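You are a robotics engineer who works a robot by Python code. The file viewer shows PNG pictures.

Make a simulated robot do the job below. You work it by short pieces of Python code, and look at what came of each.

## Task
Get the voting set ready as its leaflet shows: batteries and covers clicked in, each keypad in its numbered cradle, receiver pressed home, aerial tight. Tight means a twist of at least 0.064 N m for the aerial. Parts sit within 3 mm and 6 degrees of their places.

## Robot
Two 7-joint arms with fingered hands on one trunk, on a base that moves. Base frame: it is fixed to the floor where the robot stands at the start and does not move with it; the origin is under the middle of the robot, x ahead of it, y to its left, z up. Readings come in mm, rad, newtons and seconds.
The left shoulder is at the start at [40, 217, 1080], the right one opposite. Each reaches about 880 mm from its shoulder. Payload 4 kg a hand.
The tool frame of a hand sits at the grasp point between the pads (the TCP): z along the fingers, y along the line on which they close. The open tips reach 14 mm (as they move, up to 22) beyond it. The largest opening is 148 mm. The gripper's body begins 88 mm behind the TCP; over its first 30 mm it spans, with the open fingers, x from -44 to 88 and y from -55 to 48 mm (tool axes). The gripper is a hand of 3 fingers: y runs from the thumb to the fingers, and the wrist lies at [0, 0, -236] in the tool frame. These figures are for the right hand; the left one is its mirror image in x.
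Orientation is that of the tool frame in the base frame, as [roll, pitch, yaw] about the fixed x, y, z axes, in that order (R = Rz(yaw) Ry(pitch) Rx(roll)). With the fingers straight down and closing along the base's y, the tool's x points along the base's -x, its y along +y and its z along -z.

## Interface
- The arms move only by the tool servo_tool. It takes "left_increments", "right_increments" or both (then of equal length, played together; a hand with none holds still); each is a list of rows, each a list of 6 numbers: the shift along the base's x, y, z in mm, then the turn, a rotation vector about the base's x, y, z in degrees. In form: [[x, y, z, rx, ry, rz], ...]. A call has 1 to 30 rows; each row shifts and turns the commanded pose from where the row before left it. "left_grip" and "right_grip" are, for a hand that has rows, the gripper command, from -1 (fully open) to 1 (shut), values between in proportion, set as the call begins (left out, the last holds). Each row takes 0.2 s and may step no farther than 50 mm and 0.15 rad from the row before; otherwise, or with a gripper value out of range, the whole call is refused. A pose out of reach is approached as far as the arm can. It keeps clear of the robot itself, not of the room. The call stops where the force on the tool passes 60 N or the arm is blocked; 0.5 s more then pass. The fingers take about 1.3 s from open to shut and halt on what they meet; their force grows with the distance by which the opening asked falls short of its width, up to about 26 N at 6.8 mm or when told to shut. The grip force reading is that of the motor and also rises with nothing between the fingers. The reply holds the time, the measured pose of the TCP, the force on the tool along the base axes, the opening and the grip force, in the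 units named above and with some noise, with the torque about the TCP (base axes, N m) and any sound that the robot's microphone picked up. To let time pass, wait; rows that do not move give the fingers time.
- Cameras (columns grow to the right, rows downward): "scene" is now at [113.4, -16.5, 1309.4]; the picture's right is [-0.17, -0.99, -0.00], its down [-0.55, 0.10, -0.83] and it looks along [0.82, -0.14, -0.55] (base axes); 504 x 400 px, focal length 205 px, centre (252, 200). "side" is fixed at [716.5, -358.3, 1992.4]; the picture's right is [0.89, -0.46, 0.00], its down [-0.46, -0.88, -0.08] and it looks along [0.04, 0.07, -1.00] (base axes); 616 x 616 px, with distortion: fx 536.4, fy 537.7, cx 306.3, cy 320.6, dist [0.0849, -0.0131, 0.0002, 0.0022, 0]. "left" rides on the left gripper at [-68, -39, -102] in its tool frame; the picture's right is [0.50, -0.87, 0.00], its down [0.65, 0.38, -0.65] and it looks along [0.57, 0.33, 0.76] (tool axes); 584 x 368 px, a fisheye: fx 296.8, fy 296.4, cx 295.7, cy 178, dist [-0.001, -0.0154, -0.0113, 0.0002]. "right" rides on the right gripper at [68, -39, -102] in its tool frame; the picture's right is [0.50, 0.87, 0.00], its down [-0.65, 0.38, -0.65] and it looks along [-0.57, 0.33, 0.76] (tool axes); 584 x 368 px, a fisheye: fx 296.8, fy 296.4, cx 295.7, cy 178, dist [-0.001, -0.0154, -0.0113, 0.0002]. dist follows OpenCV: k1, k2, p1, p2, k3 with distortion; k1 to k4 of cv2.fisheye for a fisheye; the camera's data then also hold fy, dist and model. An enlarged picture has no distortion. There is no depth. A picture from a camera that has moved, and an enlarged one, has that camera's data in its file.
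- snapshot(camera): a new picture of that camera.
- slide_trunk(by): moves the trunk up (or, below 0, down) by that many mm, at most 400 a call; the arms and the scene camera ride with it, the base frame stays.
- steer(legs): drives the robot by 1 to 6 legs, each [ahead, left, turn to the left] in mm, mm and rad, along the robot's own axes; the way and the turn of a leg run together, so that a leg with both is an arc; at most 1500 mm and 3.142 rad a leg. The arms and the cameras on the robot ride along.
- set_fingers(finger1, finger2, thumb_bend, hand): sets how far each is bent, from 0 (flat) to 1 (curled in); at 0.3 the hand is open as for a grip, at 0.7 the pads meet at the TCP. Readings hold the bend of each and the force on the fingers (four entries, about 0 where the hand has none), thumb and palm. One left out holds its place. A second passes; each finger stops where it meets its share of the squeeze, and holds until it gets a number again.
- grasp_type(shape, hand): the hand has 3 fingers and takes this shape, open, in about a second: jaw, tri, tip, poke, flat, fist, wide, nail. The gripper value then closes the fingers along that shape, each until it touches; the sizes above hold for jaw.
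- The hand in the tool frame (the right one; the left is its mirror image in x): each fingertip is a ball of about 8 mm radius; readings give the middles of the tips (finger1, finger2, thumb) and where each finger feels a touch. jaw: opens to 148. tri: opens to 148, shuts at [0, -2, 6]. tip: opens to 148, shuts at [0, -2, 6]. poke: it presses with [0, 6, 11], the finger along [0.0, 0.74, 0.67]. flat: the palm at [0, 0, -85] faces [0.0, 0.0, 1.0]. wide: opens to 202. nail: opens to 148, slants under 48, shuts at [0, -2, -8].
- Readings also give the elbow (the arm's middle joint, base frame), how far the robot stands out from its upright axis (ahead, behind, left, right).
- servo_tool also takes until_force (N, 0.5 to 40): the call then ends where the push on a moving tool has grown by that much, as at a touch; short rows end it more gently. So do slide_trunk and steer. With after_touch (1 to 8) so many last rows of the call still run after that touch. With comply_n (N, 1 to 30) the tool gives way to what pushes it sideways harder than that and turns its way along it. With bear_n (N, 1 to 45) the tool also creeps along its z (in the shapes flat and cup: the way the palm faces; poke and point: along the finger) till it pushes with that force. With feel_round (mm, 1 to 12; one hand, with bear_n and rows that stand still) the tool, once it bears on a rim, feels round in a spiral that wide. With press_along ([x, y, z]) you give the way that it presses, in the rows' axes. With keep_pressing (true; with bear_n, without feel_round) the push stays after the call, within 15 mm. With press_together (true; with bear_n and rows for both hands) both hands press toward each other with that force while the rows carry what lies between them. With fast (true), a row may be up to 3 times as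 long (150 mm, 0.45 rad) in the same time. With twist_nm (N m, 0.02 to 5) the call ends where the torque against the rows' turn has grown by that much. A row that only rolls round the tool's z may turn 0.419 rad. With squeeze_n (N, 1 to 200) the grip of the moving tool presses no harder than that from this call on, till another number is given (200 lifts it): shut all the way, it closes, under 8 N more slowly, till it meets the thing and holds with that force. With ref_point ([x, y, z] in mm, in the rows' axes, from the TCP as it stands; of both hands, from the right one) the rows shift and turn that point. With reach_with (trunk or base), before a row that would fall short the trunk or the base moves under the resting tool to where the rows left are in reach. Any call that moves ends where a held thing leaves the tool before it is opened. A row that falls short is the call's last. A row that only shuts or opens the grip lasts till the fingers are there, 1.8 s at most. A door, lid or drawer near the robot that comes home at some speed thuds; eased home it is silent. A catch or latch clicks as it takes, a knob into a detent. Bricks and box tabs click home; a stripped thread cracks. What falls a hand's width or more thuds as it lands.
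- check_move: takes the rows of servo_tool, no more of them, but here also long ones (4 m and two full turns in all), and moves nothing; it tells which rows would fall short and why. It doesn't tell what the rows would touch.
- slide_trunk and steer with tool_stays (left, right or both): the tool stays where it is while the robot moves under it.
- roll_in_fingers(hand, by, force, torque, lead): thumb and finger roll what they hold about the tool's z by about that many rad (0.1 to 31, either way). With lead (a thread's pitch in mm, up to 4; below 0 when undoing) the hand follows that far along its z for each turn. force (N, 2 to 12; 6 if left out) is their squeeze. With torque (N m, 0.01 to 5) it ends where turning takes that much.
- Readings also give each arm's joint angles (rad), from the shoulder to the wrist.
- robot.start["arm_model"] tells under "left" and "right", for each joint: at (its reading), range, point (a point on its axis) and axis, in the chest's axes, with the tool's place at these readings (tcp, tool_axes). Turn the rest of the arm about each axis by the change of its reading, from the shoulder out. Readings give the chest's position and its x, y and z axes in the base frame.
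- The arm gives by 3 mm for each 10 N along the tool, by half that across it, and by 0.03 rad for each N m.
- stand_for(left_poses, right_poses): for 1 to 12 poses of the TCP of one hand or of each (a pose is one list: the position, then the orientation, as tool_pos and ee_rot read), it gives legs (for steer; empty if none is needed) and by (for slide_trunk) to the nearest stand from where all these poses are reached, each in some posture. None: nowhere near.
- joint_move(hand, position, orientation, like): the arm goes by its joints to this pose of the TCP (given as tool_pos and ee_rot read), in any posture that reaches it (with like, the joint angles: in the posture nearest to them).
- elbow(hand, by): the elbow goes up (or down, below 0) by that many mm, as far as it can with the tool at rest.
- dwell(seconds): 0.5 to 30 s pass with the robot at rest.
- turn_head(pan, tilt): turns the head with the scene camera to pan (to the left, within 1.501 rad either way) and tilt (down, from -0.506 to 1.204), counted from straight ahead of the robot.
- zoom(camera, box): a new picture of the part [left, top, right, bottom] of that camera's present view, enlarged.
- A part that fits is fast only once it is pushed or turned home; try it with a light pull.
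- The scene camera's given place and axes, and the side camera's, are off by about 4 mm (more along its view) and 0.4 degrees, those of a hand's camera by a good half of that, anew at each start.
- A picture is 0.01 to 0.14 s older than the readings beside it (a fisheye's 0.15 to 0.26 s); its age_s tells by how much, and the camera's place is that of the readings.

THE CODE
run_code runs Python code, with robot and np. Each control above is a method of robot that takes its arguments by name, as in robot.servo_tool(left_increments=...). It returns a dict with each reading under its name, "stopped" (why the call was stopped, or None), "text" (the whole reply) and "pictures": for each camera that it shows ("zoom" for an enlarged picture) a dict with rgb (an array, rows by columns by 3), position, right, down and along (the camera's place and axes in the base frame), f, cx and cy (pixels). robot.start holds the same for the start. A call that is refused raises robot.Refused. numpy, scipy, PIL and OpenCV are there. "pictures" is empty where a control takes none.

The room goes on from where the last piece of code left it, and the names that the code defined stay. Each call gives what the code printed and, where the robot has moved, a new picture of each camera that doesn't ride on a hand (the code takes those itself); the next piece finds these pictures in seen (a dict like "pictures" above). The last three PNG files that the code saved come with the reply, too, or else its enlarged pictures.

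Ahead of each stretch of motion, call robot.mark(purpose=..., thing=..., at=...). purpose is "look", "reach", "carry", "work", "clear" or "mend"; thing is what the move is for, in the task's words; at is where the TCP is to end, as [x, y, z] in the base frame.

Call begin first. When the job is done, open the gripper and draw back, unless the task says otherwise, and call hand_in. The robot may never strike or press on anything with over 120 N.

Request:
begin()

```text
The code runs in /workdir/runs/start0.
time: 0.0
left_tool_pos: [483.8, 94.0, 1077.0]
left_ee_rot: [3.139, 0.0, -3.139]
left_ft_force: [1.3, 0.1, -0.3]
left_ft_torque: [0.0, 0.01, -0.03]
left_width: 148.0
left_grasp_force: 0.0
left_shape: jaw
left_bend: [0.3, 0.3, 0.3]
left_finger forces: [0.0, 0.1, 0.0, 0.0, 0.1, 0.1]
left_fingertips: [[-70.4, 41.3, 6.1], [70.4, 41.4, 6.3], [-0.2, -81.9, 6.0]]
left_joint angles: [2.129, 0.394, -1.684, 1.51, -1.787, 2.11, -1.171]
left_elbow: [337.4, 329.2, 1262.0]
right_tool_pos: [353.4, -345.1, 1120.7]
right_ee_rot: [3.141, -0.001, 3.141]
right_ft_force: [-0.5, 0.3, 0.4]
right_ft_torque: [0.01, -0.05, 0.0]
right_width: 147.9
right_grasp_force: 0.0
right_shape: jaw
right_bend: [0.3, 0.3, 0.3]
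right_finger forces: [0.2, 0.1, 0.1, 0.1, 0.0, 0.1]
right_fingertips: [[70.8, 41.3, 6.8], [-71.3, 40.5, 6.3], [0.1, -82.3, 5.3]]
right_joint angles: [-0.044, 2.503, 0.241, 1.873, -1.159, 1.71, 1.421]
right_elbow: [79.2, -429.3, 1377.1]
trunk travel left (down, up): [-250.0, 256.0]
robot x, y, heading: [-0.7, 1.3, -0.001]
stands out: [579.0, 276.0, 397.0, 507.0]
chest position: [3.3, -1.1, 1080.0]
chest axes: [[1.0, 0.0, -0.0037], [0.0, 1.0, 0.0009], [0.0037, -0.0009, 1.0]]
head pan, tilt: [-0.173, 0.583]
at 0 s; pictures: scene, side
```

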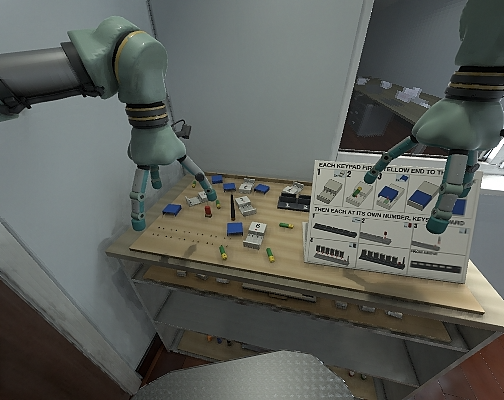

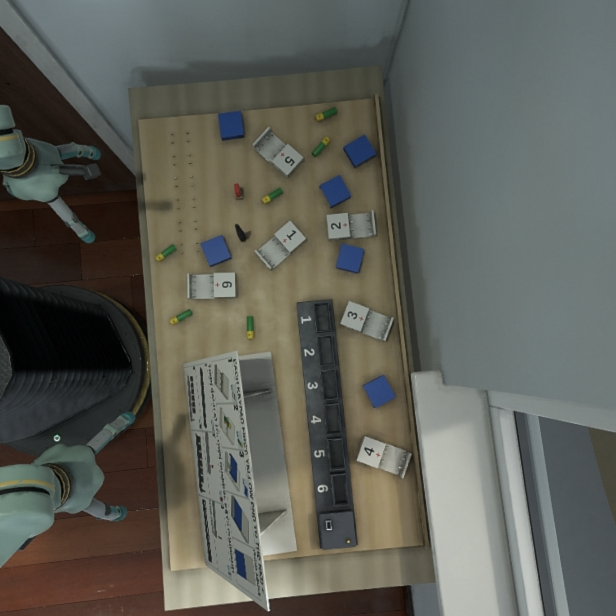

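```python
import cv2
from PIL import Image
r=robot.zoom(camera='scene',box=[300,150,480,290])
p=r['pictures']['zoom']
print({k:(v if k!='rgb' else v.shape) for k,v in p.items()})
print(robot.start.keys())
Image.fromarray(p['rgb']).save('a.png')
r=robot.zoom(camera='scene',box=[305,155,395,225])
Image.fromarray(r['pictures']['zoom']['rgb']).save('b.png')
r=robot.zoom(camera='scene',box=[385,155,475,225])
Image.fromarray(r['pictures']['zoom']['rgb']).save('c.png')
```

```text
{'position': array([ 113.4,  -16.5, 1309.4]), 'right': array([-1.712e-01, -9.852e-01, -2.000e-04]), 'down': array([-0.5457,  0.0951, -0.8325]), 'along': array([ 0.8203, -0.1424, -0.554 ]), 'f': 574.5, 'cx': -134.4, 'cy': 144.0, 'age_s': 0.091, 'rgb': (400, 504, 3)}
dict_keys(['stopped', 'text', 'time', 'left_tool_pos', 'left_ee_rot', 'left_ft_force', 'left_ft_torque', 'left_width', 'left_grasp_force', 'left_shape', 'left_bend', 'left_finger forces', 'left_fingertips', 'left_joint angles', 'left_elbow', 'right_tool_pos', 'right_ee_rot', 'right_ft_force', 'right_ft_torque', 'right_width', 'right_grasp_force', 'right_shape', 'right_bend', 'right_finger forces', 'right_fingertips', 'right_joint angles', 'right_elbow', 'trunk travel left (down, up)', 'robot x, y, heading', 'stands out', 'chest position', 'chest axes', 'head pan, tilt', 'pictures', 'arm_model'])
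at 0 s; pictures: a.png, b.png, c.png
```

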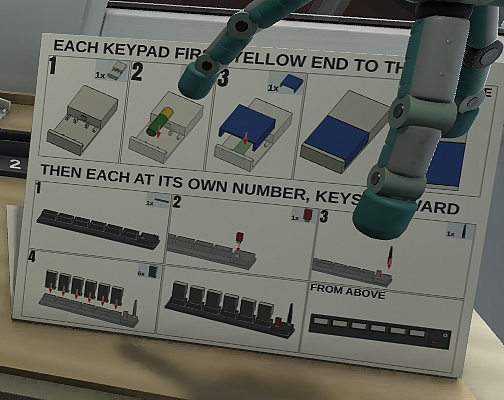

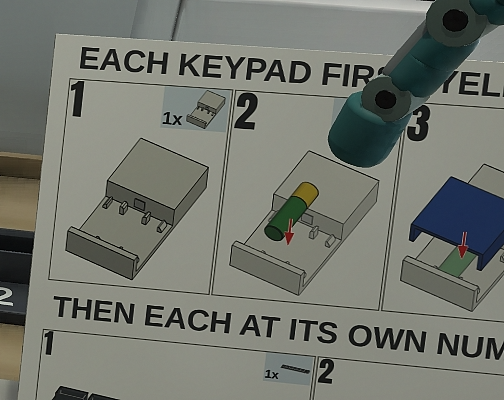

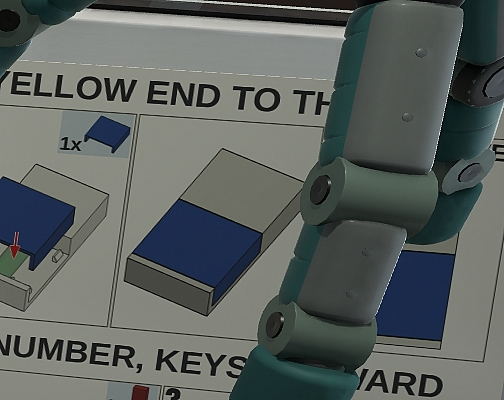

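```python
def Z(cam,box,name=None):
    r=robot.zoom(camera=cam,box=box)
    p=r['pictures']['zoom']
    if name: Image.fromarray(p['rgb']).save(name)
    return p
Z('scene',[305,205,385,270],'a.png')
Z('scene',[355,215,435,280],'b.png')
Z('scene',[400,215,480,285],'c.png')
```

```text
at 0 s; pictures: a.png, b.png, c.png
```

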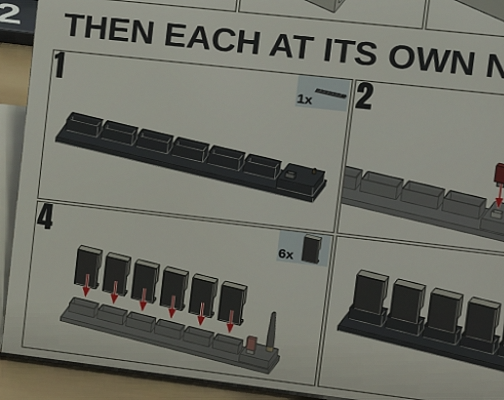

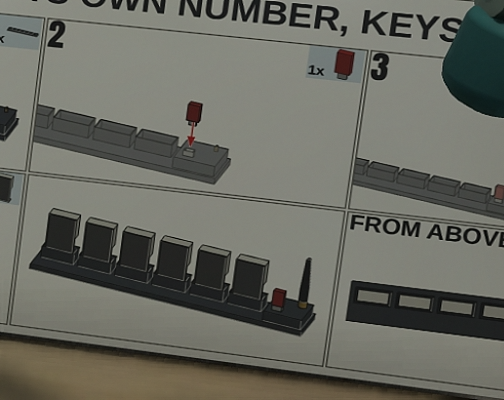

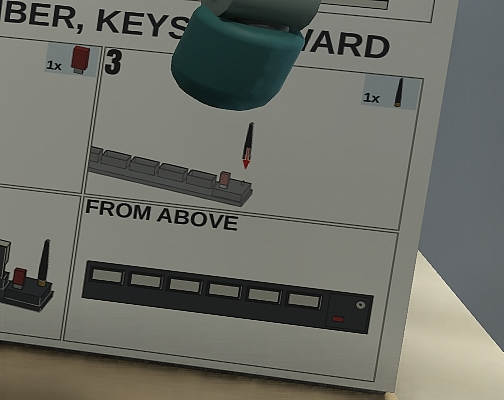

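```python
Z('side',[200,90,400,290],'a.png')
Z('side',[140,200,320,380],'b.png')
Z('side',[270,280,450,560],'c.png')
```

```text
at 0 s; pictures: a.png, b.png, c.png
```

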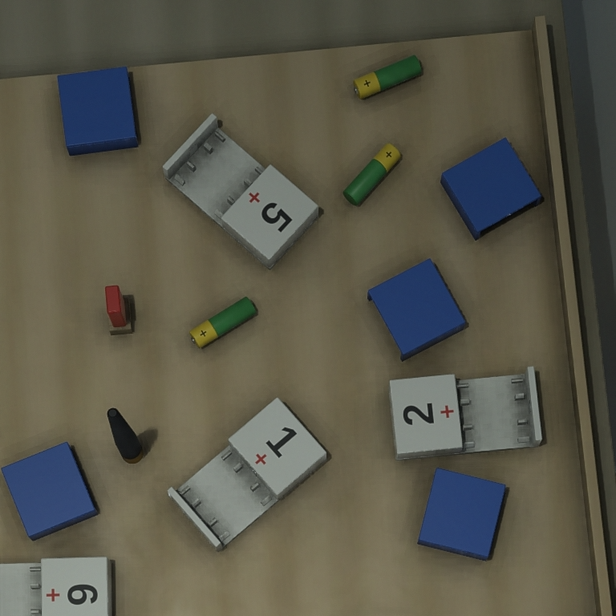

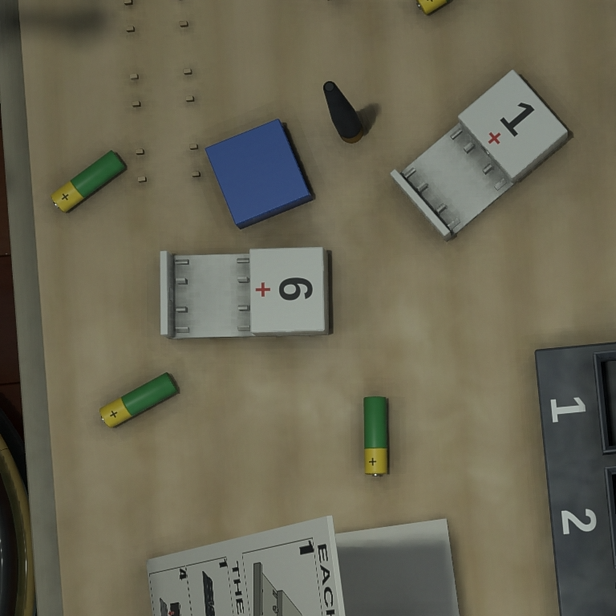

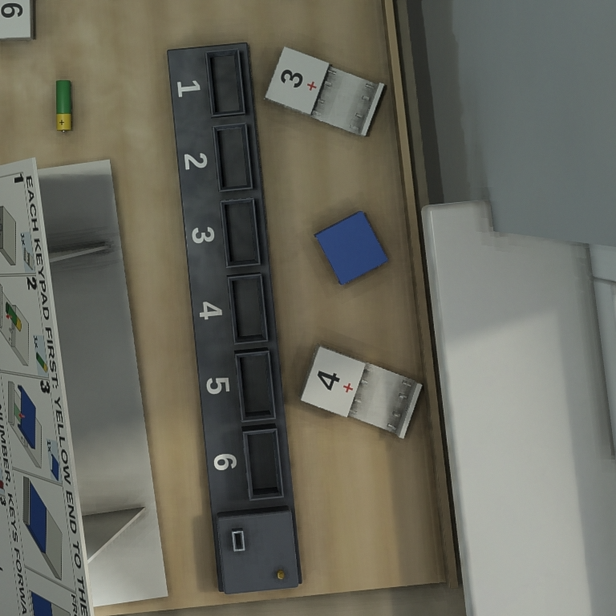

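```python
Z('side',[170,240,270,340],'a.png')
Z('side',[290,470,390,570],'b.png')
Z('scene',[195,170,279,237],'c.png')
```

```text
at 0 s; pictures: a.png, b.png, c.png
```

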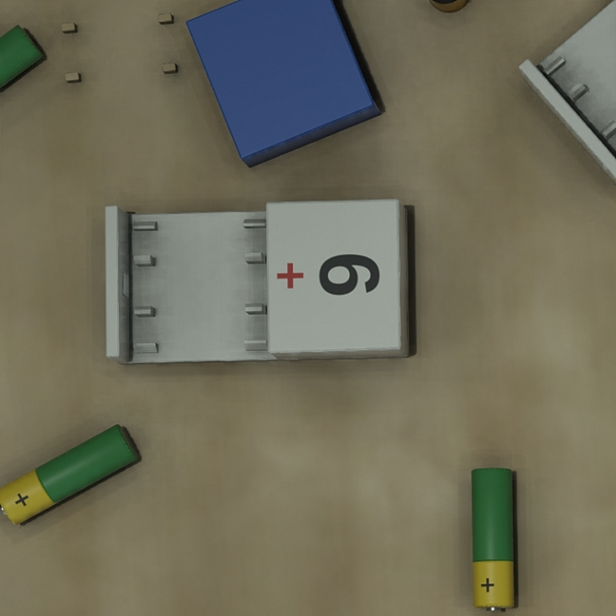

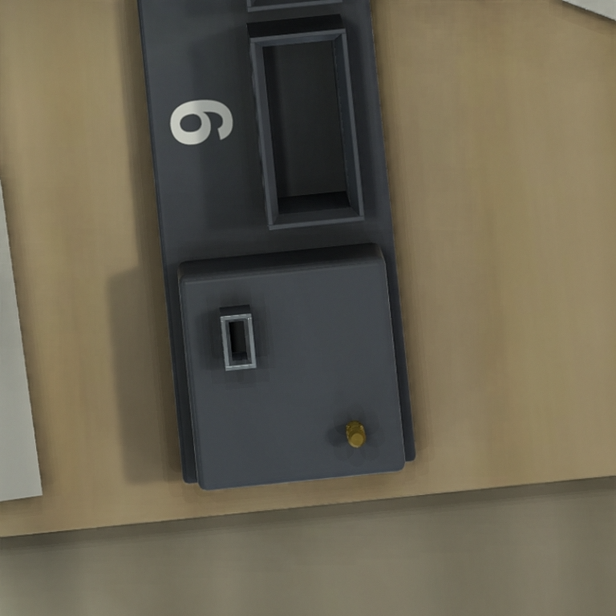

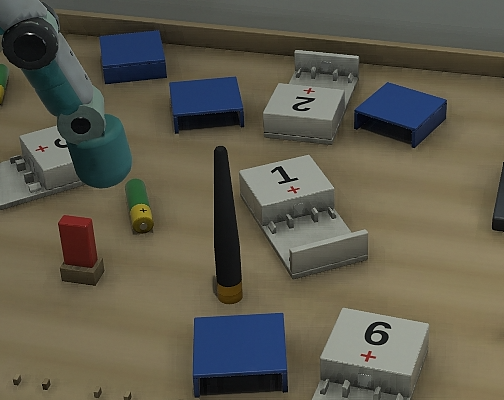

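```python
Z('scene',[215,205,299,272],'a.png')
Z('scene',[250,165,334,232],'b.png')
Z('scene',[130,170,230,250],'c.png')
```

```text
at 0 s; pictures: a.png, b.png, c.png
```

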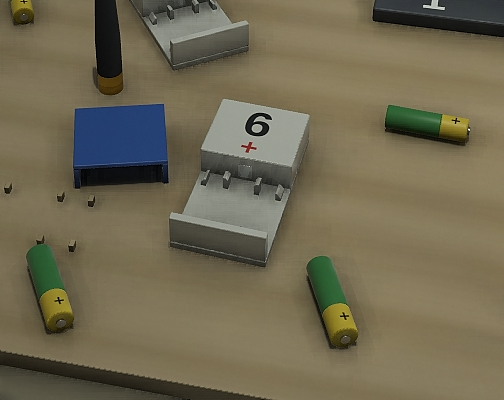

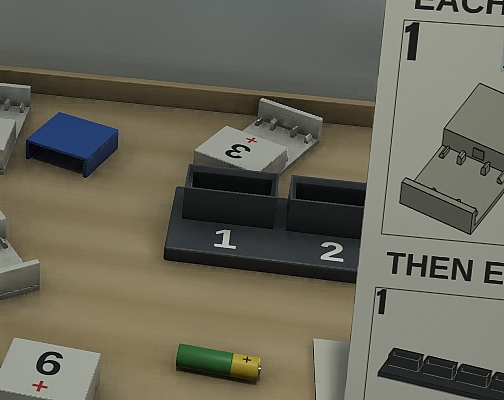

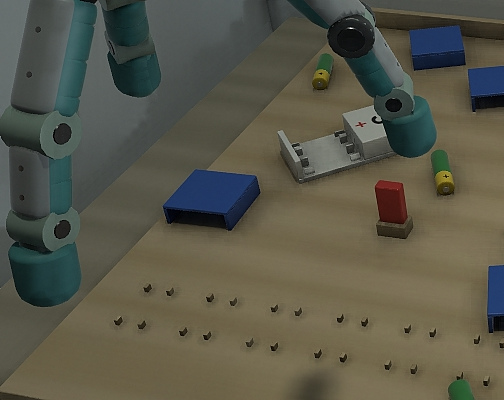

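```python
from scipy.spatial.transform import Rotation as Rot
np.set_printoptions(precision=2,suppress=True,linewidth=160)
for c,p in robot.start['pictures'].items():
    print(c,{k:(v if k!='rgb' else v.shape) for k,v in p.items()})
import json
print(robot.start['arm_model'])
for c in ['left','right']:
    r=robot.snapshot(camera=c); p=r['pictures'][c]
    print(c,{k:(v if k!='rgb' else v.shape) for k,v in p.items()})
    Image.fromarray(p['rgb']).save(c+'.png')
print(r['text'])
```

```text
scene {'position': array([ 113.4,  -16.5, 1309.4]), 'right': array([-0.17, -0.99, -0.  ]), 'down': array([-0.55,  0.1 , -0.83]), 'along': array([ 0.82, -0.14, -0.55]), 'f': 205.2, 'cx': 252.0, 'cy': 200.0, 'age_s': 0.091, 'rgb': (400, 504, 3)}
right {'position': array([ 284.8, -383.1, 1224.6]), 'right': array([-0.5 ,  0.87,  0.  ]), 'down': array([0.66, 0.38, 0.65]), 'along': array([ 0.57,  0.33, -0.76]), 'f': 296.8, 'cx': 295.7, 'cy': 178.0, 'fy': 296.4, 'dist': array([-0.  , -0.02, -0.01,  0.  ]), 'model': 'fisheye', 'age_s': 0.204, 'rgb': (368, 584, 3)}
left {'position': array([ 553.1,   53.4, 1178.9]), 'right': array([-0.5 , -0.87, -0.  ]), 'down': array([-0.66,  0.38,  0.65]), 'along': array([-0.57,  0.33, -0.76]), 'f': 296.8, 'cx': 295.7, 'cy': 178.0, 'fy': 296.4, 'dist': array([-0.  , -0.02, -0.01,  0.  ]), 'model': 'fisheye', 'age_s': 0.164, 'rgb': (368, 584, 3)}
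side {'position': array([ 716.5, -358.3, 1992.4]), 'right': array([ 0.89, -0.46,  0.  ]), 'down': array([-0.46, -0.88, -0.08]), 'along': array([ 0.04,  0.07, -1.  ]), 'f': 536.4, 'cx': 306.3, 'cy': 320.6, 'fy': 537.7, 'dist': array([ 0.08, -0.01,  0.  ,  0.  ,  0.  ]), 'model': 'radial', 'age_s': 0.109, 'rgb': (616, 616, 3)}
{'left': {'at': [2.13017, 0.39392, -1.68389, 1.51006, -1.78774, 2.11045, -1.17146], 'range': [[-1.15192, 2.96706], [-0.40143, 2.56563], [-2.56563, 2.56563], [0.03491, 2.51327], [-2.86234, 2.86234], [-2.86234, 2.86234], [-3.00197, 3.00197]], 'point': [[36.0, 147.4, 0.8], [36.0, 217.5, 0.8], [121.6, 259.6, 54.7], [332.8, 330.3, 183.9], [393.7, 264.1, 210.8], [474.8, 95.6, 237.0], [475.1, 95.5, 182.0]], 'axis': [[0.0, -1.0, 0.0009], [-0.5337, 0.0007, 0.8456], [-0.7809, -0.3842, -0.4925], [0.4937, 0.1035, -0.8635], [-0.4294, 0.8924, -0.1386], [0.3327, 0.7985, 0.5017], [-0.0065, 0.0007, 1.0]], 'slides': [False, False, False, False, False, False, False], 'tcp': [476.3, 95.4, 1.3], 'tool_axes': [[-1.0, -0.0009, -0.0065], [-0.0009, 1.0, -0.0008], [0.0065, -0.0007, -1.0]]}, 'right': {'at': [-0.04398, 2.50263, 0.2412, 1.87274, -1.15977, 1.71007, 1.4214], 'range': [[-1.15192, 2.96706], [-0.40143, 2.56563], [-2.56563, 2.56563], [0.03491, 2.51327], [-2.86234, 2.86234], [-2.86234, 2.86234], [-3.00197, 3.00197]], 'point': [[36.0, -145.5, 1.1], [36.0, -215.6, 1.1], [39.6, -280.9, 89.1], [77.2, -427.4, 297.4], [168.8, -410.8, 308.9], [343.0, -342.7, 282.4], [343.4, -342.7, 227.4]], 'axis': [[0.0, -1.0, 0.0009], [-0.9992, 0.0, 0.0403], [0.0323, -0.5957, 0.8026], [-0.2153, 0.78, 0.5876], [0.9223, 0.3602, -0.1402], [0.1319, 0.8563, -0.4994], [0.0063, 0.0, -1.0]], 'slides': [False, False, False, False, False, False, False], 'tcp': [344.5, -342.7, 46.7], 'tool_axes': [[-1.0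, -0.0002, -0.0063], [-0.0002, 1.0, -0.0001], [0.0063, 0.0, -1.0]]}}
left {'position': array([ 553.1,   53.4, 1178.9]), 'right': array([-0.5 , -0.87, -0.  ]), 'down': array([-0.66,  0.38,  0.65]), 'along': array([-0.57,  0.33, -0.76]), 'f': 296.8, 'cx': 295.7, 'cy': 178.0, 'fy': 296.4, 'dist': array([-0.  , -0.02, -0.01,  0.  ]), 'model': 'fisheye', 'age_s': 0.164, 'rgb': (368, 584, 3)}
right {'position': array([ 284.8, -383.1, 1224.6]), 'right': array([-0.5 ,  0.87,  0.  ]), 'down': array([0.66, 0.38, 0.65]), 'along': array([ 0.57,  0.33, -0.76]), 'f': 296.8, 'cx': 295.7, 'cy': 178.0, 'fy': 296.4, 'dist': array([-0.  , -0.02, -0.01,  0.  ]), 'model': 'fisheye', 'age_s': 0.204, 'rgb': (368, 584, 3)}
taken
at 0 s; pictures: left.png, right.png
```

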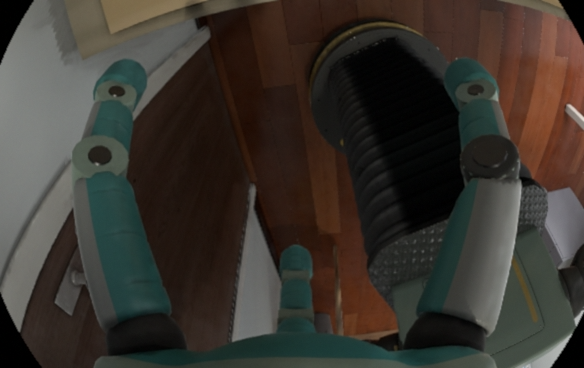

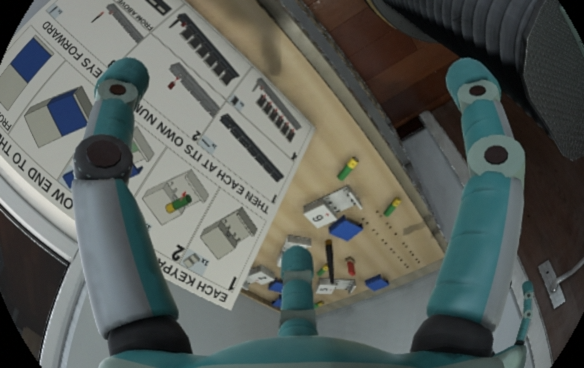

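```python
def Rc(p): return np.array([p['right'],p['down'],p['along']],float)
def ray(p,u,v):
    fx=p['f']; fy=p.get('fy',fx)
    K=np.array([[fx,0,p['cx']],[0,fy,p['cy']],[0,0,1.]])
    pt=np.array([[[u,v]]],float)
    m=p.get('model')
    if m=='fisheye': xy=cv2.fisheye.undistortPoints(pt,K,np.array(p['dist'],float))[0,0]
    elif m=='radial': xy=cv2.undistortPoints(pt,K,np.array(p['dist'],float))[0,0]
    else: xy=np.array([(u-p['cx'])/fx,(v-p['cy'])/fy])
    d=Rc(p).T@np.array([xy[0],xy[1],1.]); return np.array(p['position'],float),d/np.linalg.norm(d)
def proj(p,X):
    X=np.atleast_2d(np.array(X,float)); c=(X-np.array(p['position']))@Rc(p).T
    fx=p['f']; fy=p.get('fy',fx); m=p.get('model')
    if m=='fisheye':
        r=np.hypot(c[:,0],c[:,1]); th=np.arctan2(r,c[:,2]); k=p['dist']
        td=th*(1+k[0]*th**2+k[1]*th**4+k[2]*th**6+k[3]*th**8); s=td/np.maximum(r,1e-9)
        x=c[:,0]*s; y=c[:,1]*s
    else:
        x=c[:,0]/c[:,2]; y=c[:,1]/c[:,2]
        if m=='radial':
            k1,k2,p1,p2,k3=p['dist']; r2=x*x+y*y; g=1+k1*r2+k2*r2*r2+k3*r2**3
            x,y=x*g+2*p1*x*y+p2*(r2+2*x*x), y*g+p1*(r2+2*y*y)+2*p2*x*y
    return np.stack([x*fx+p['cx'],y*fy+p['cy']],1)
def onz(p,u,v,z):
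    o,d=ray(p,u,v); return o+d*(z-o[2])/d[2]
def tri(*obs):
    A=np.zeros((3,3)); b=np.zeros(3); rs=[ray(*o) for o in obs]
    for o,d in rs:
        M=np.eye(3)-np.outer(d,d); A+=M; b+=M@o
    X=np.linalg.solve(A,b)
    return X,[round(float(np.linalg.norm(np.cross(X-o,d))),2) for o,d in rs]
s6=Z('side',[170,240,270,340]); c6=Z('scene',[215,205,299,272])
print({k:v for k,v in s6.items() if k!='rgb'})
# keypad 6 top corners
for a,b in [((267,202),(201,150)),((400,200),(223,100)),((402,351),(309,113)),((272,353),(293,167)),((107,207),(170,214)),((108,357),(266,231))]:
    print(tri((s6,*a),(c6,*b)))
print('bat',tri((s6,493,608),(c6,470,128)))
```

```text
{'position': array([ 716.5, -358.3, 1992.4]), 'right': array([ 0.89, -0.46,  0.  ]), 'down': array([-0.46, -0.88, -0.08]), 'along': array([ 0.04,  0.07, -1.  ]), 'f': 3318.9, 'cx': 840.1, 'cy': 496.4, 'age_s': 0.109}
(array([629.39, -90.76, 841.38]), [3.21, 3.21])
(array([ 671.18, -111.05,  840.75]), [2.84, 2.84])
(array([ 648.01, -158.73,  842.85]), [2.2, 2.2])
(array([ 606.95, -139.08,  841.2 ]), [3.13, 3.13])
(array([579.34, -66.79, 844.29]), [2.66, 2.66])
(array([ 556.5 , -114.24,  846.28]), [2.21, 2.21])
bat (array([ 634.09, -252.88,  829.49]), [3.17, 3.17])
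at 0 s; pictures: 019_zoom.png, 020_zoom.png
```

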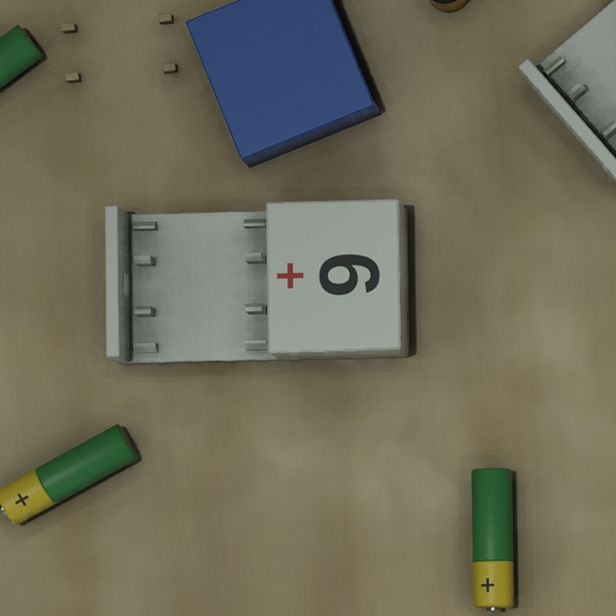

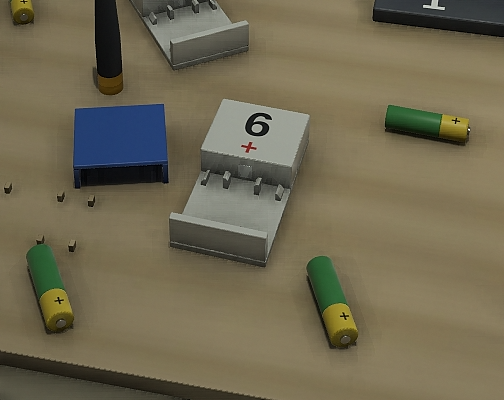

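```python
def ZR(cam,box,name,rot=0):
    p=Z(cam,box); im=Image.fromarray(p['rgb']).rotate(rot,expand=True); im.save(name); return p
ZR('right',[0,10,200,240],'a.png',180)
ZR('side',[190,430,290,610],'b.png',90)
ZR('right',[240,150,420,310],'c.png',180)
```

```text
at 0 s; pictures: a.png, b.png, c.png
```

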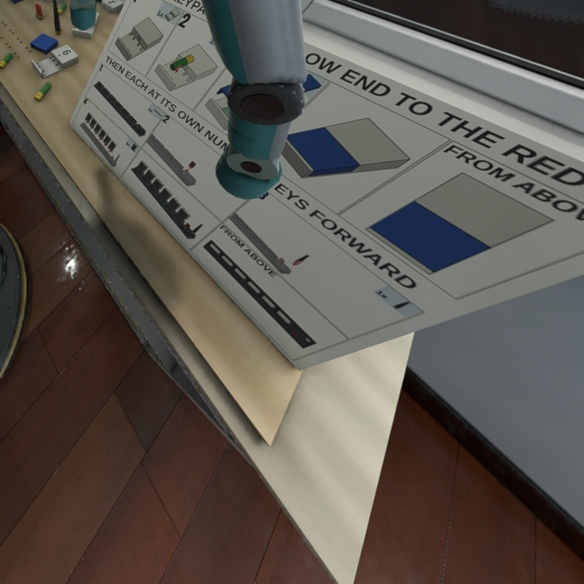

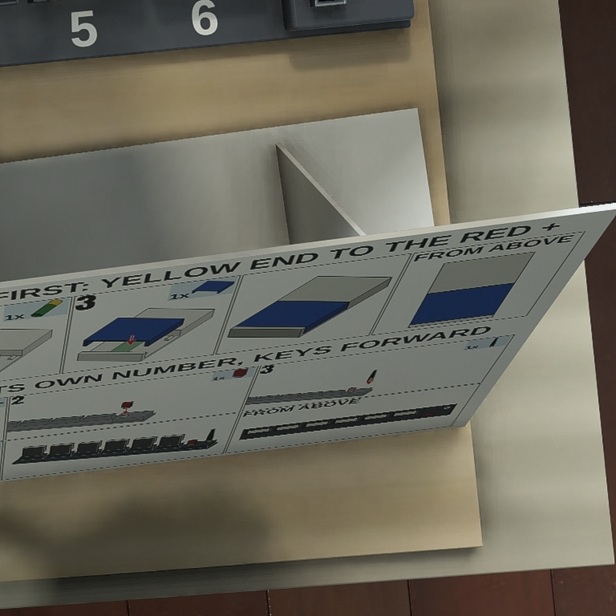

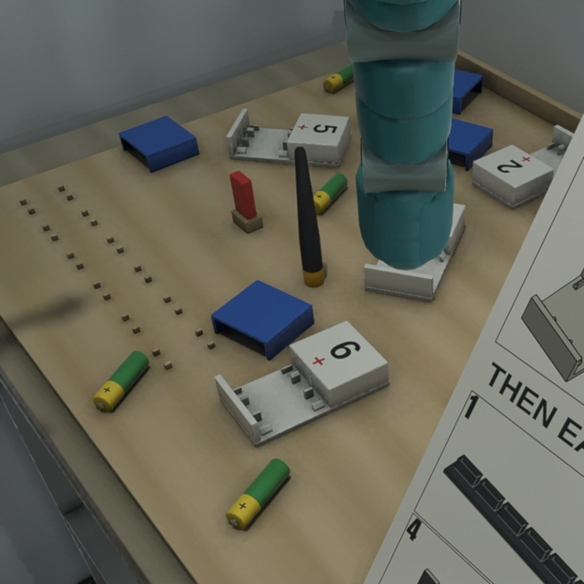

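```python
S0=robot.start['pictures']['side']; C0=robot.start['pictures']['scene']
for n,uv in dict(board_fl=(139,119),board_bl=(374,99),board_br=(424,545),board_fr=(171,570),dock_fl=(297,302),dock_bl=(331,300),dock_br=(356,546),dock_fr=(320,549)).items():
    print(n,onz(S0,*uv,820))
print('leaf top left',tri((S0,237,352),(C0,314,160)))
print('leaf bot left',tri((S0,186,363),(C0,304,262)))
a=Z('scene',[330,0,504,230],'a.png')
b=Z('side',[380,330,616,616],'b.png')
c=Z('side',[0,0,450,330],'c.png')
```

```text
board_fl [637.37 299.87 820.  ]
board_bl [1124.29  100.95  820.  ]
board_br [ 764.19 -797.94  820.  ]
board_fr [ 275.34 -600.16  820.  ]
dock_fl [ 762.69 -224.63  820.  ]
dock_bl [ 831.12 -255.1   820.  ]
dock_br [ 637.24 -736.2   820.  ]
dock_fr [ 567.61 -707.24  820.  ]
leaf top left (array([ 623.01, -283.44, 1081.24]), [0.16, 0.16])
leaf bot left (array([ 486.29, -234.59,  820.44]), [2.81, 2.81])
at 0 s; pictures: a.png, b.png, c.png
```

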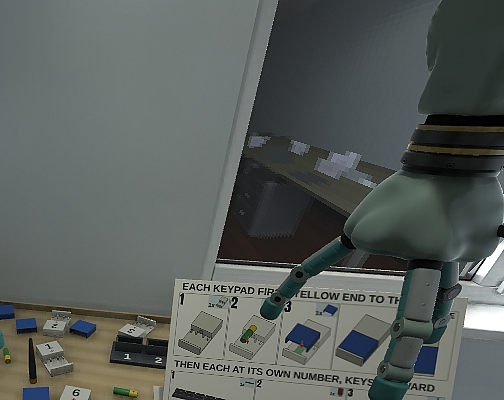

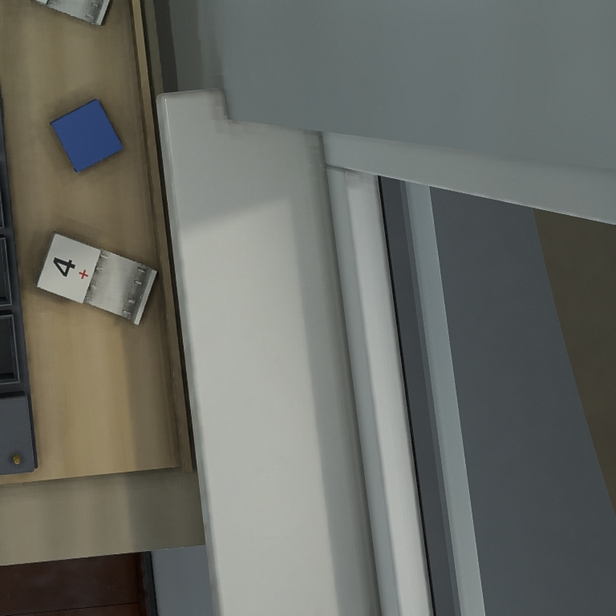

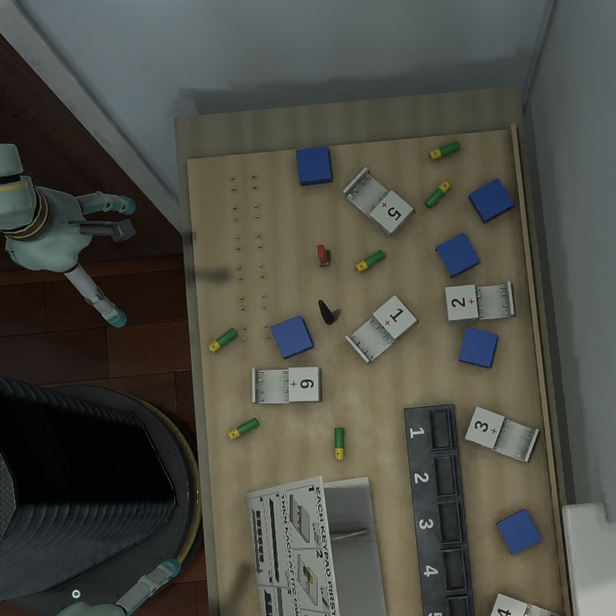

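```python
def mosaic(ims,name,cols=2,size=None):
    ims=[(i['rgb'] if isinstance(i,dict) else i) for i in ims]
    h=max(i.shape[0] for i in ims); w=max(i.shape[1] for i in ims)
    rows=(len(ims)+cols-1)//cols
    M=np.zeros((rows*h,cols*w,3),np.uint8)
    for k,i in enumerate(ims):
        M[(k//cols)*h:(k//cols)*h+i.shape[0],(k%cols)*w:(k%cols)*w+i.shape[1]]=i
    Image.fromarray(M).save(name)
f1=Z('left',[70,45,170,145]); f2=Z('left',[425,45,525,145]); f3=Z('left',[250,235,345,330]); f4=Z('side',[20,130,130,250])
mosaic([f1,f2,f3,f4],'a.png')
f5=Z('scene',[110,130,230,235]); f6=Z('scene',[350,130,480,240])
mosaic([f5,f6],'b.png')
```

```text
at 0 s; pictures: a.png, b.png
```

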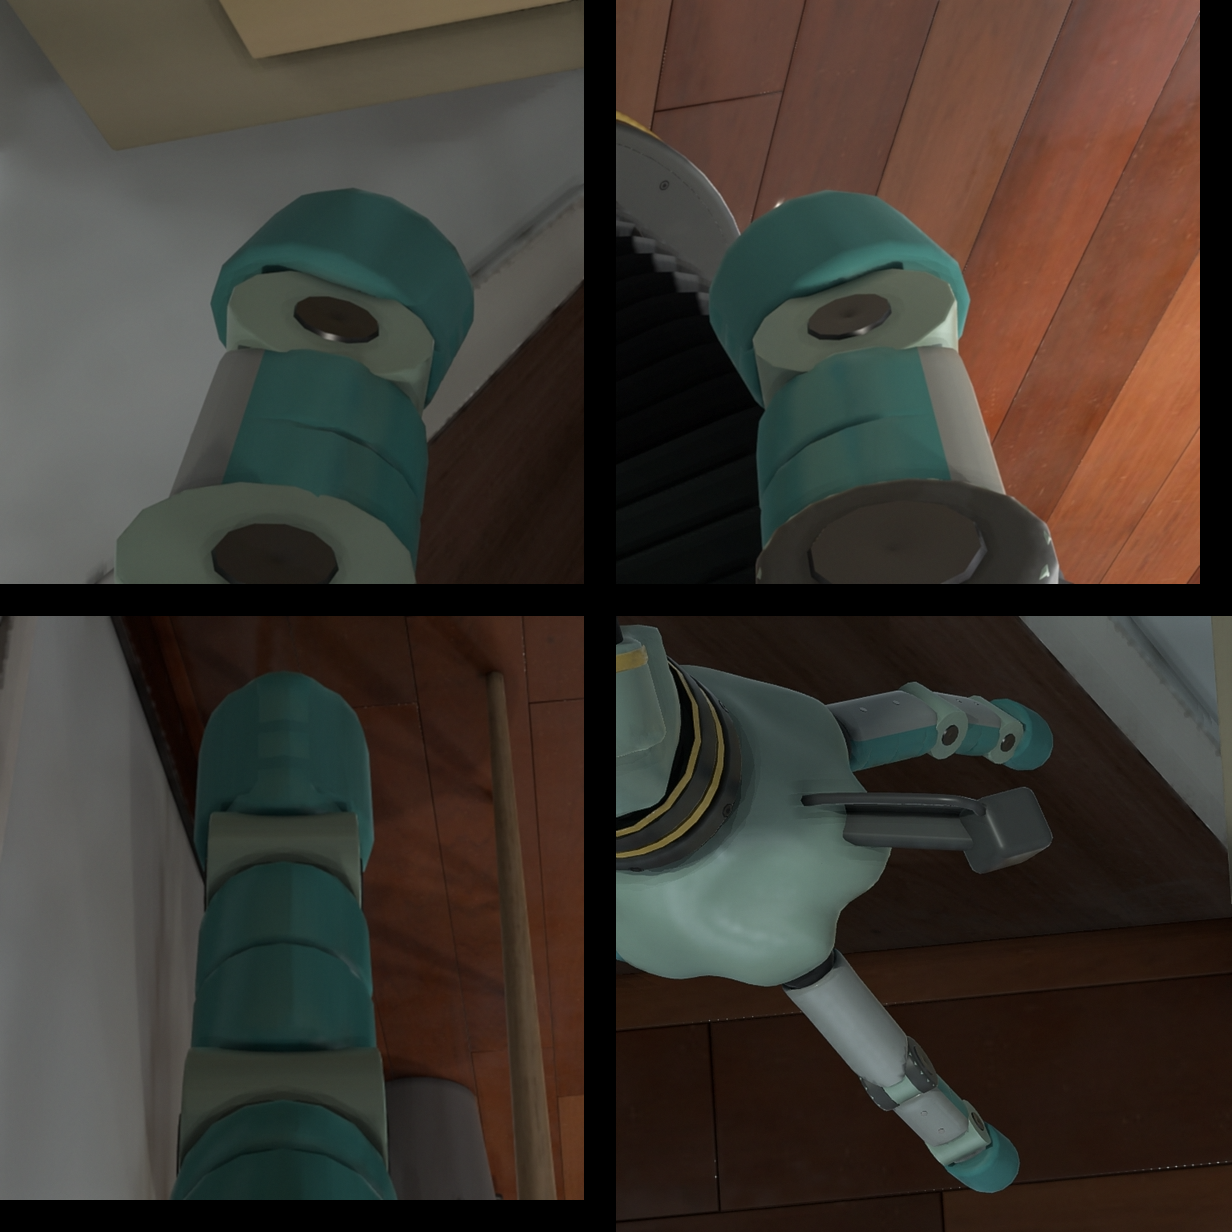

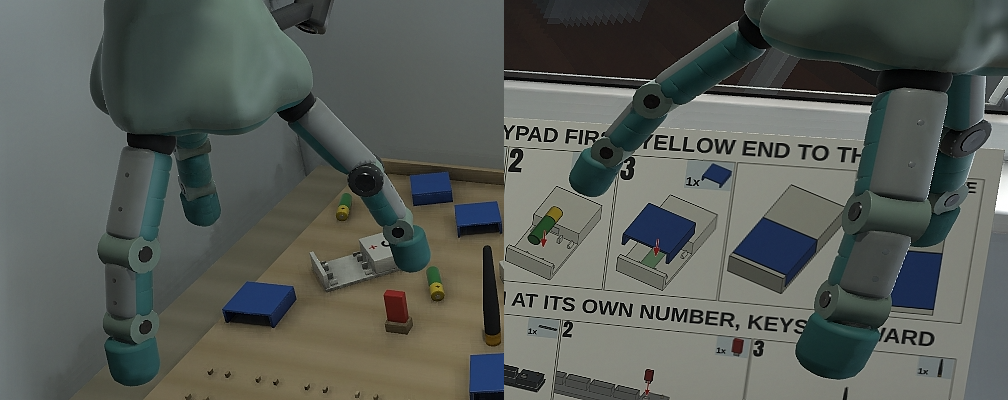

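```python
def pose(r,h):
    return np.array(r[h+'_tool_pos'],float), Rot.from_euler('xyz',r[h+'_ee_rot']).as_matrix()
def tips(r,h):
    P,R=pose(r,h); return P+np.array(r[h+'_fingertips'])@R.T
def draw_ball(im,p,X,rad,col=(255,255,0)):
    d=X-np.array(p['position']); d/=np.linalg.norm(d); a=np.cross(d,[0.3,0.5,0.8]); a/=np.linalg.norm(a); b=np.cross(d,a)
    pts=proj(p,[X+rad*(np.cos(t)*a+np.sin(t)*b) for t in np.linspace(0,2*np.pi,40)])
    cv2.polylines(im,[np.round(pts*16).astype(np.int32)],True,col,1,cv2.LINE_AA,4)
st=robot.start
out=[]
for p in [f1,f2,f3,f4,f5,f6]:
    im=p['rgb'].copy()
    for h in ['left','right']:
        for X in tips(st,h):
            if (X-p['position'])@p['along']>10: draw_ball(im,p,X,8)
    out.append(im)
mosaic(out[:4],'a.png'); mosaic(out[4:],'b.png')
print({k:v for k,v in f1.items() if k!='rgb'})
```

```text
{'position': array([ 553.1,   53.4, 1178.9]), 'right': array([-0.5 , -0.87, -0.  ]), 'down': array([-0.66,  0.38,  0.65]), 'along': array([-0.57,  0.33, -0.76]), 'f': 930.5, 'cx': 1005.6, 'cy': 644.2, 'age_s': 0.164}
at 0 s; pictures: a.png, b.png
```

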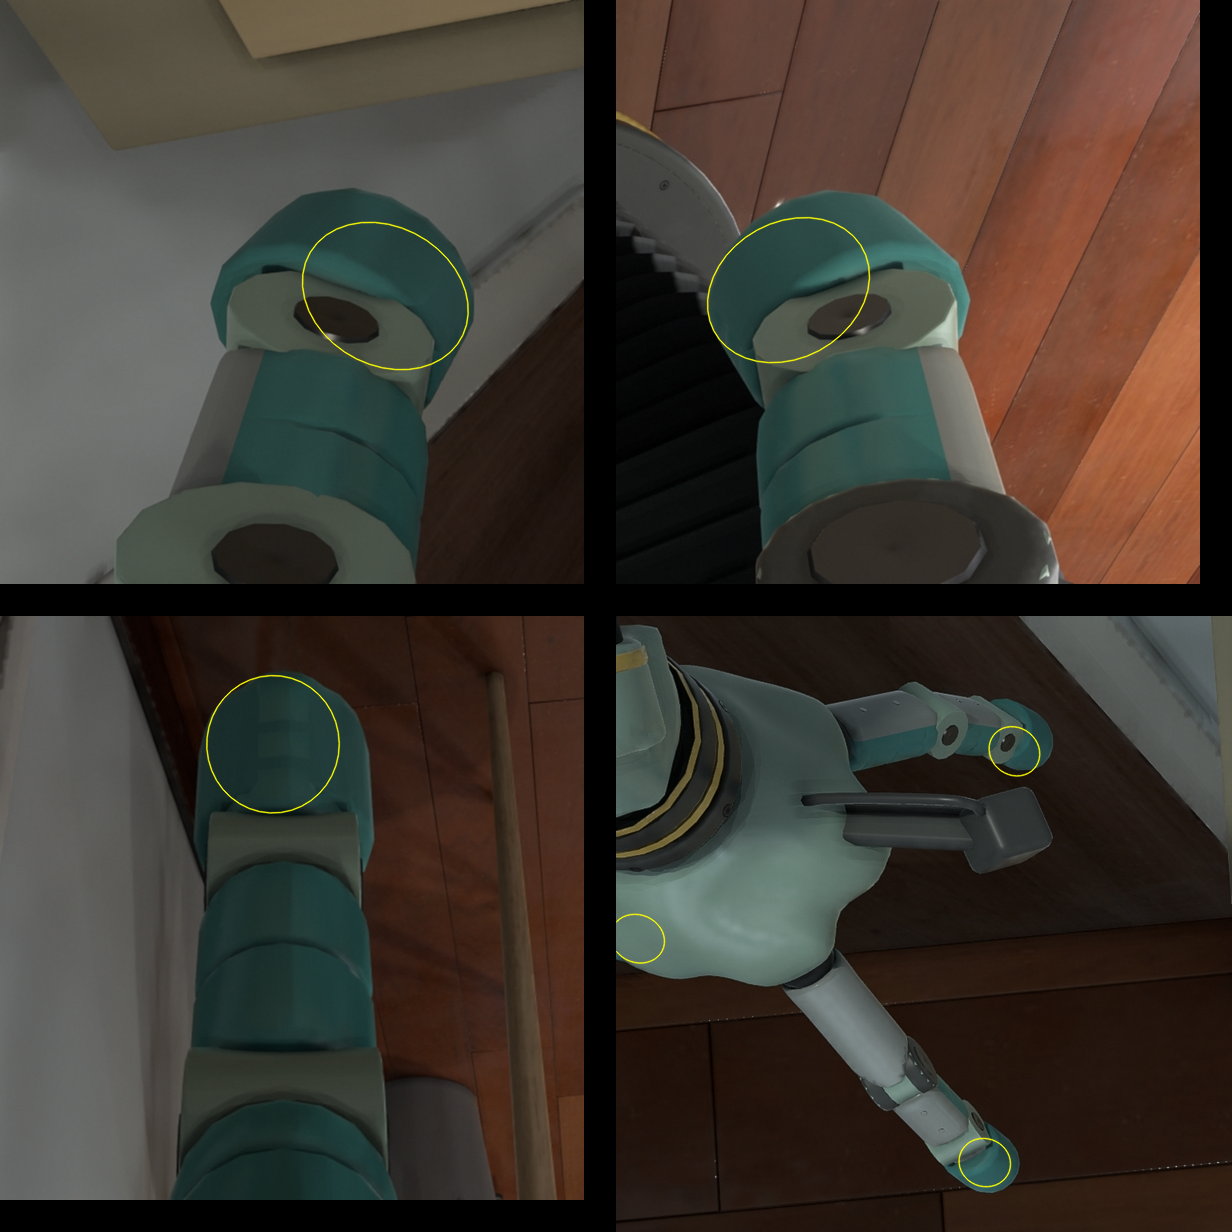

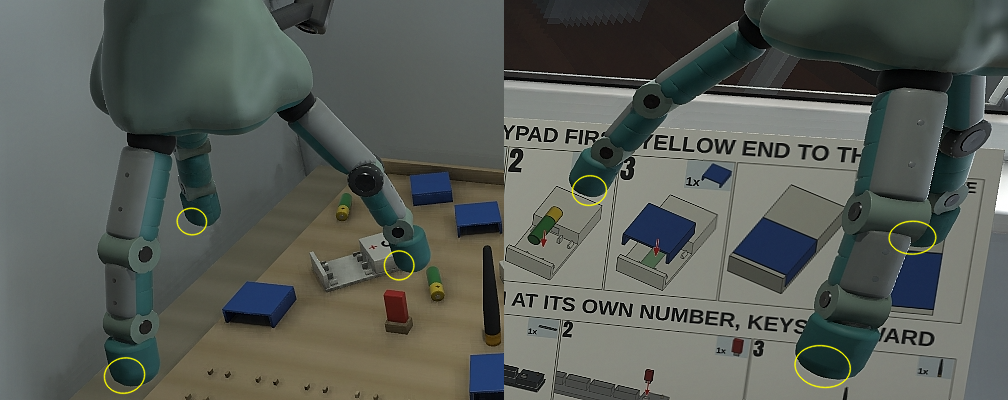

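```python
TH=np.radians(-21.9)
U=np.array([np.cos(TH),np.sin(TH),0]); W=np.array([-np.sin(TH),np.cos(TH),0]); ZZ=np.array([0,0,1.])
RT=np.array([U,W,ZZ]).T
def T(X): return np.array(X,float)@RT
def B(X): return np.array(X,float)@RT.T
def ortho(p,c,half,z,s=3.0):
    # table-frame top view: up = +u, left = +w
    n=int(2*half*s); g=(np.arange(n)-(n-1)/2)/s
    uu=c[0]-g[:,None]+0*g[None,:]; ww=c[1]-g[None,:]+0*g[:,None]
    X=B(np.stack([uu.ravel(),ww.ravel(),np.full(n*n,z)],1)); q=proj(p,X).astype(np.float32)
    return cv2.remap(p['rgb'],q[:,0].reshape(n,n),q[:,1].reshape(n,n),cv2.INTER_LINEAR)
tiles=[]
for x0 in (130,225,320):
    for y0 in (85,180,275,370,465):
        tiles.append(Z('side',[x0,y0,x0+105,y0+105]))
def orthoM(ps,u0,u1,w0,w1,z,s):
    us=np.arange(u1,u0,-1/s); ws=np.arange(w1,w0,-1/s); uu,ww=np.meshgrid(us,ws,indexing='ij')
    X=B(np.stack([uu.ravel(),ww.ravel(),np.full(uu.size,z)],1)); out=np.zeros(uu.shape+(3,),np.uint8)
    for p in ps:
        q=proj(p,X).astype(np.float32); qx=q[:,0].reshape(uu.shape); qy=q[:,1].reshape(uu.shape)
        h,w=p['rgb'].shape[:2]; m=(qx>1)&(qx<w-2)&(qy>1)&(qy<h-2)
        out[m]=cv2.remap(p['rgb'],qx,qy,cv2.INTER_LINEAR)[m]
    return out
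s=1.5; im=orthoM([S0]+tiles,440,1080,-520,560,838,s)
for u in range(450,1080,50):
    y=int((1080-u)*s); cv2.line(im,(0,y),(im.shape[1],y),(255,255,0) if u%100==0 else (120,120,60),1); cv2.putText(im,str(u),(2,y-2),0,0.45,(255,255,255),1)
for w in range(-500,560,50):
    x=int((560-w)*s); cv2.line(im,(x,0),(x,im.shape[0]),(255,255,0) if w%100==0 else (120,120,60),1); cv2.putText(im,str(w),(x+2,12),0,0.45,(255,255,255),1)
Image.fromarray(im).save('a.png')
print(T(onz(S0,149,360,100)),T(onz(S0,149,360,250)))
print('table top front',T(onz(S0,131,87,810)),T(onz(S0,164,609,810)),'back',T(onz(S0,382,67,810)))
```

```text
[252.66   9.01 100.  ] [295.92   3.13 250.  ]
table top front [465.33 594.74 810.  ] [ 457.97 -530.93  810.  ] back [1032.17  588.64  810.  ]
at 0 s; pictures: a.png
```

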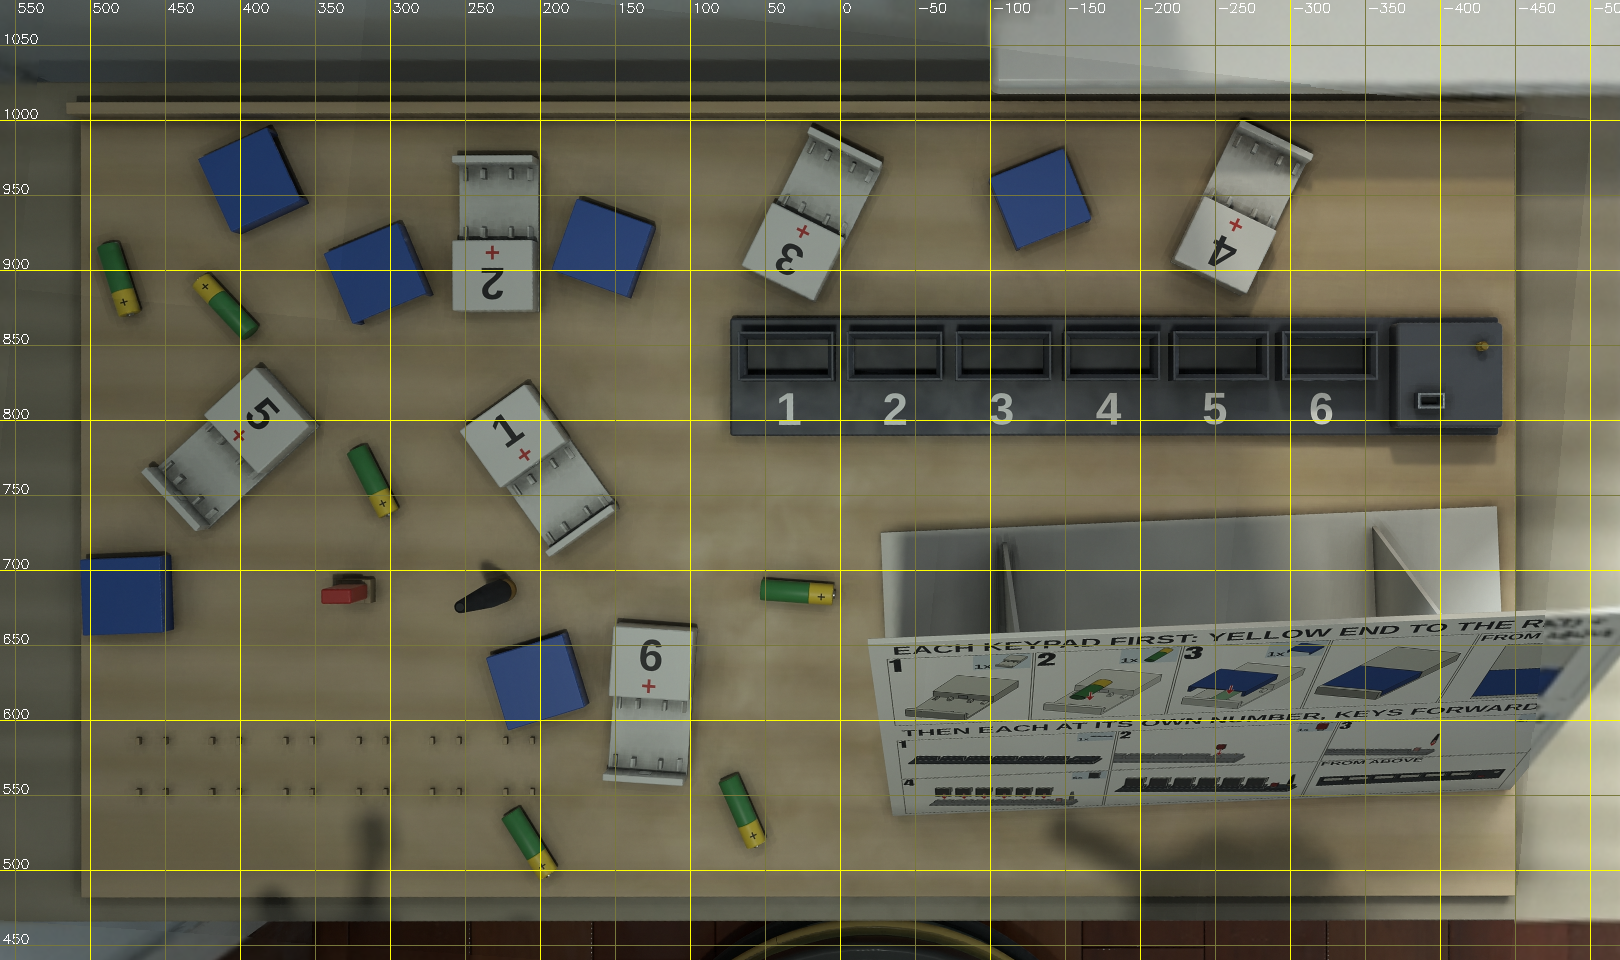

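```python
AM=robot.start['arm_model']
def fk(h,q):
    m=AM[h]; R=np.eye(3); t=np.zeros(3); pts=[]
    for i in range(7):
        a=np.array(m['axis'][i]); a=a/np.linalg.norm(a); p=np.array(m['point'][i])
        pts.append(R@p+t)
        Ri=Rot.from_rotvec(a*(q[i]-m['at'][i])).as_matrix()
        t=R@(p-Ri@p)+t; R=R@Ri
    return R@np.array(m['tcp'])+t, R@np.array(m['tool_axes']).T, np.array(pts)
def chest(r): return np.array(r['chest position']),np.array(r['chest axes']).T
for h in ['left','right']:
    P,R,pts=fk(h,st[h+'_joint angles']); c,Rch=chest(st)
    print(h,c+Rch@P,st[h+'_tool_pos'],(c+pts@Rch.T)[3],st[h+'_elbow'])
def Rdown(yaw_t,tilt=0):
    # tool z down, tool +y along table heading yaw_t (deg); tilt: wrist leans toward tool -y
    a=np.radians(yaw_t); y=np.cos(a)*U+np.sin(a)*W; z=-ZZ; x=np.cross(y,z)
    return np.array([x,y,z]).T@Rot.from_euler('x',-tilt,degrees=True).as_matrix()
def P6(Xt,R): return list(map(float,B(Xt)))+list(map(float,Rot.from_matrix(R).as_euler('xyz')))
ps=[P6([*x,835],Rdown(y)) for x,y in [((588,130),0),((519,207),28),((752,190),35),((768,424),-45),((947,231),0),((950,393),20),((895,481),17),((684,478),0)]]
print(robot.stand_for(left_poses=ps)['text'])
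print(robot.check_move(left_increments=[[100,0,0,0,0,0],[100,-100,-50,0,0,0],[200,0,-100,0,0,0]]))
```

```text
left [ 479.56   94.24 1079.09] [483.8, 94.0, 1077.0] [ 336.99  329.06 1262.61] [337.4, 329.2, 1262.0]
right [ 347.85 -343.68 1125.06] [353.4, -345.1, 1120.7] [  81.61 -428.66 1376.8 ] [79.2, -429.3, 1377.1]
legs: None
by: None
{'stopped': None, 'text': 'left hand would fall short: row 2, 3 (row 2: the arm is stretched; short by 82.0 mm and 0.0 rad; no clear posture reaches the last pose from here; it does with the base 300.0 mm ahead and 0.0 to the left; with reach_with the robot looks for a place from which the rows are in reach)\nleft fingertips at the last pose, as now bent (base frame): [[954.0, 36.0, 922.0], [812.0, 35.0, 922.0], [883.0, -88.0, 922.0]]', 'left hand would fall short': 'row 2, 3 (row 2: the arm is stretched; short by 82.0 mm and 0.0 rad; no clear posture reaches the last pose from here; it does with the base 300.0 mm ahead and 0.0 to the left; with reach_with the robot looks for a place from which the rows are in reach)', 'left fingertips at the last pose, as now bent (base frame)': [[954.0, 36.0, 922.0], [812.0, 35.0, 922.0], [883.0, -88.0, 922.0]], 'pictures': {}}
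at 0 s; pictures: scene, side
```

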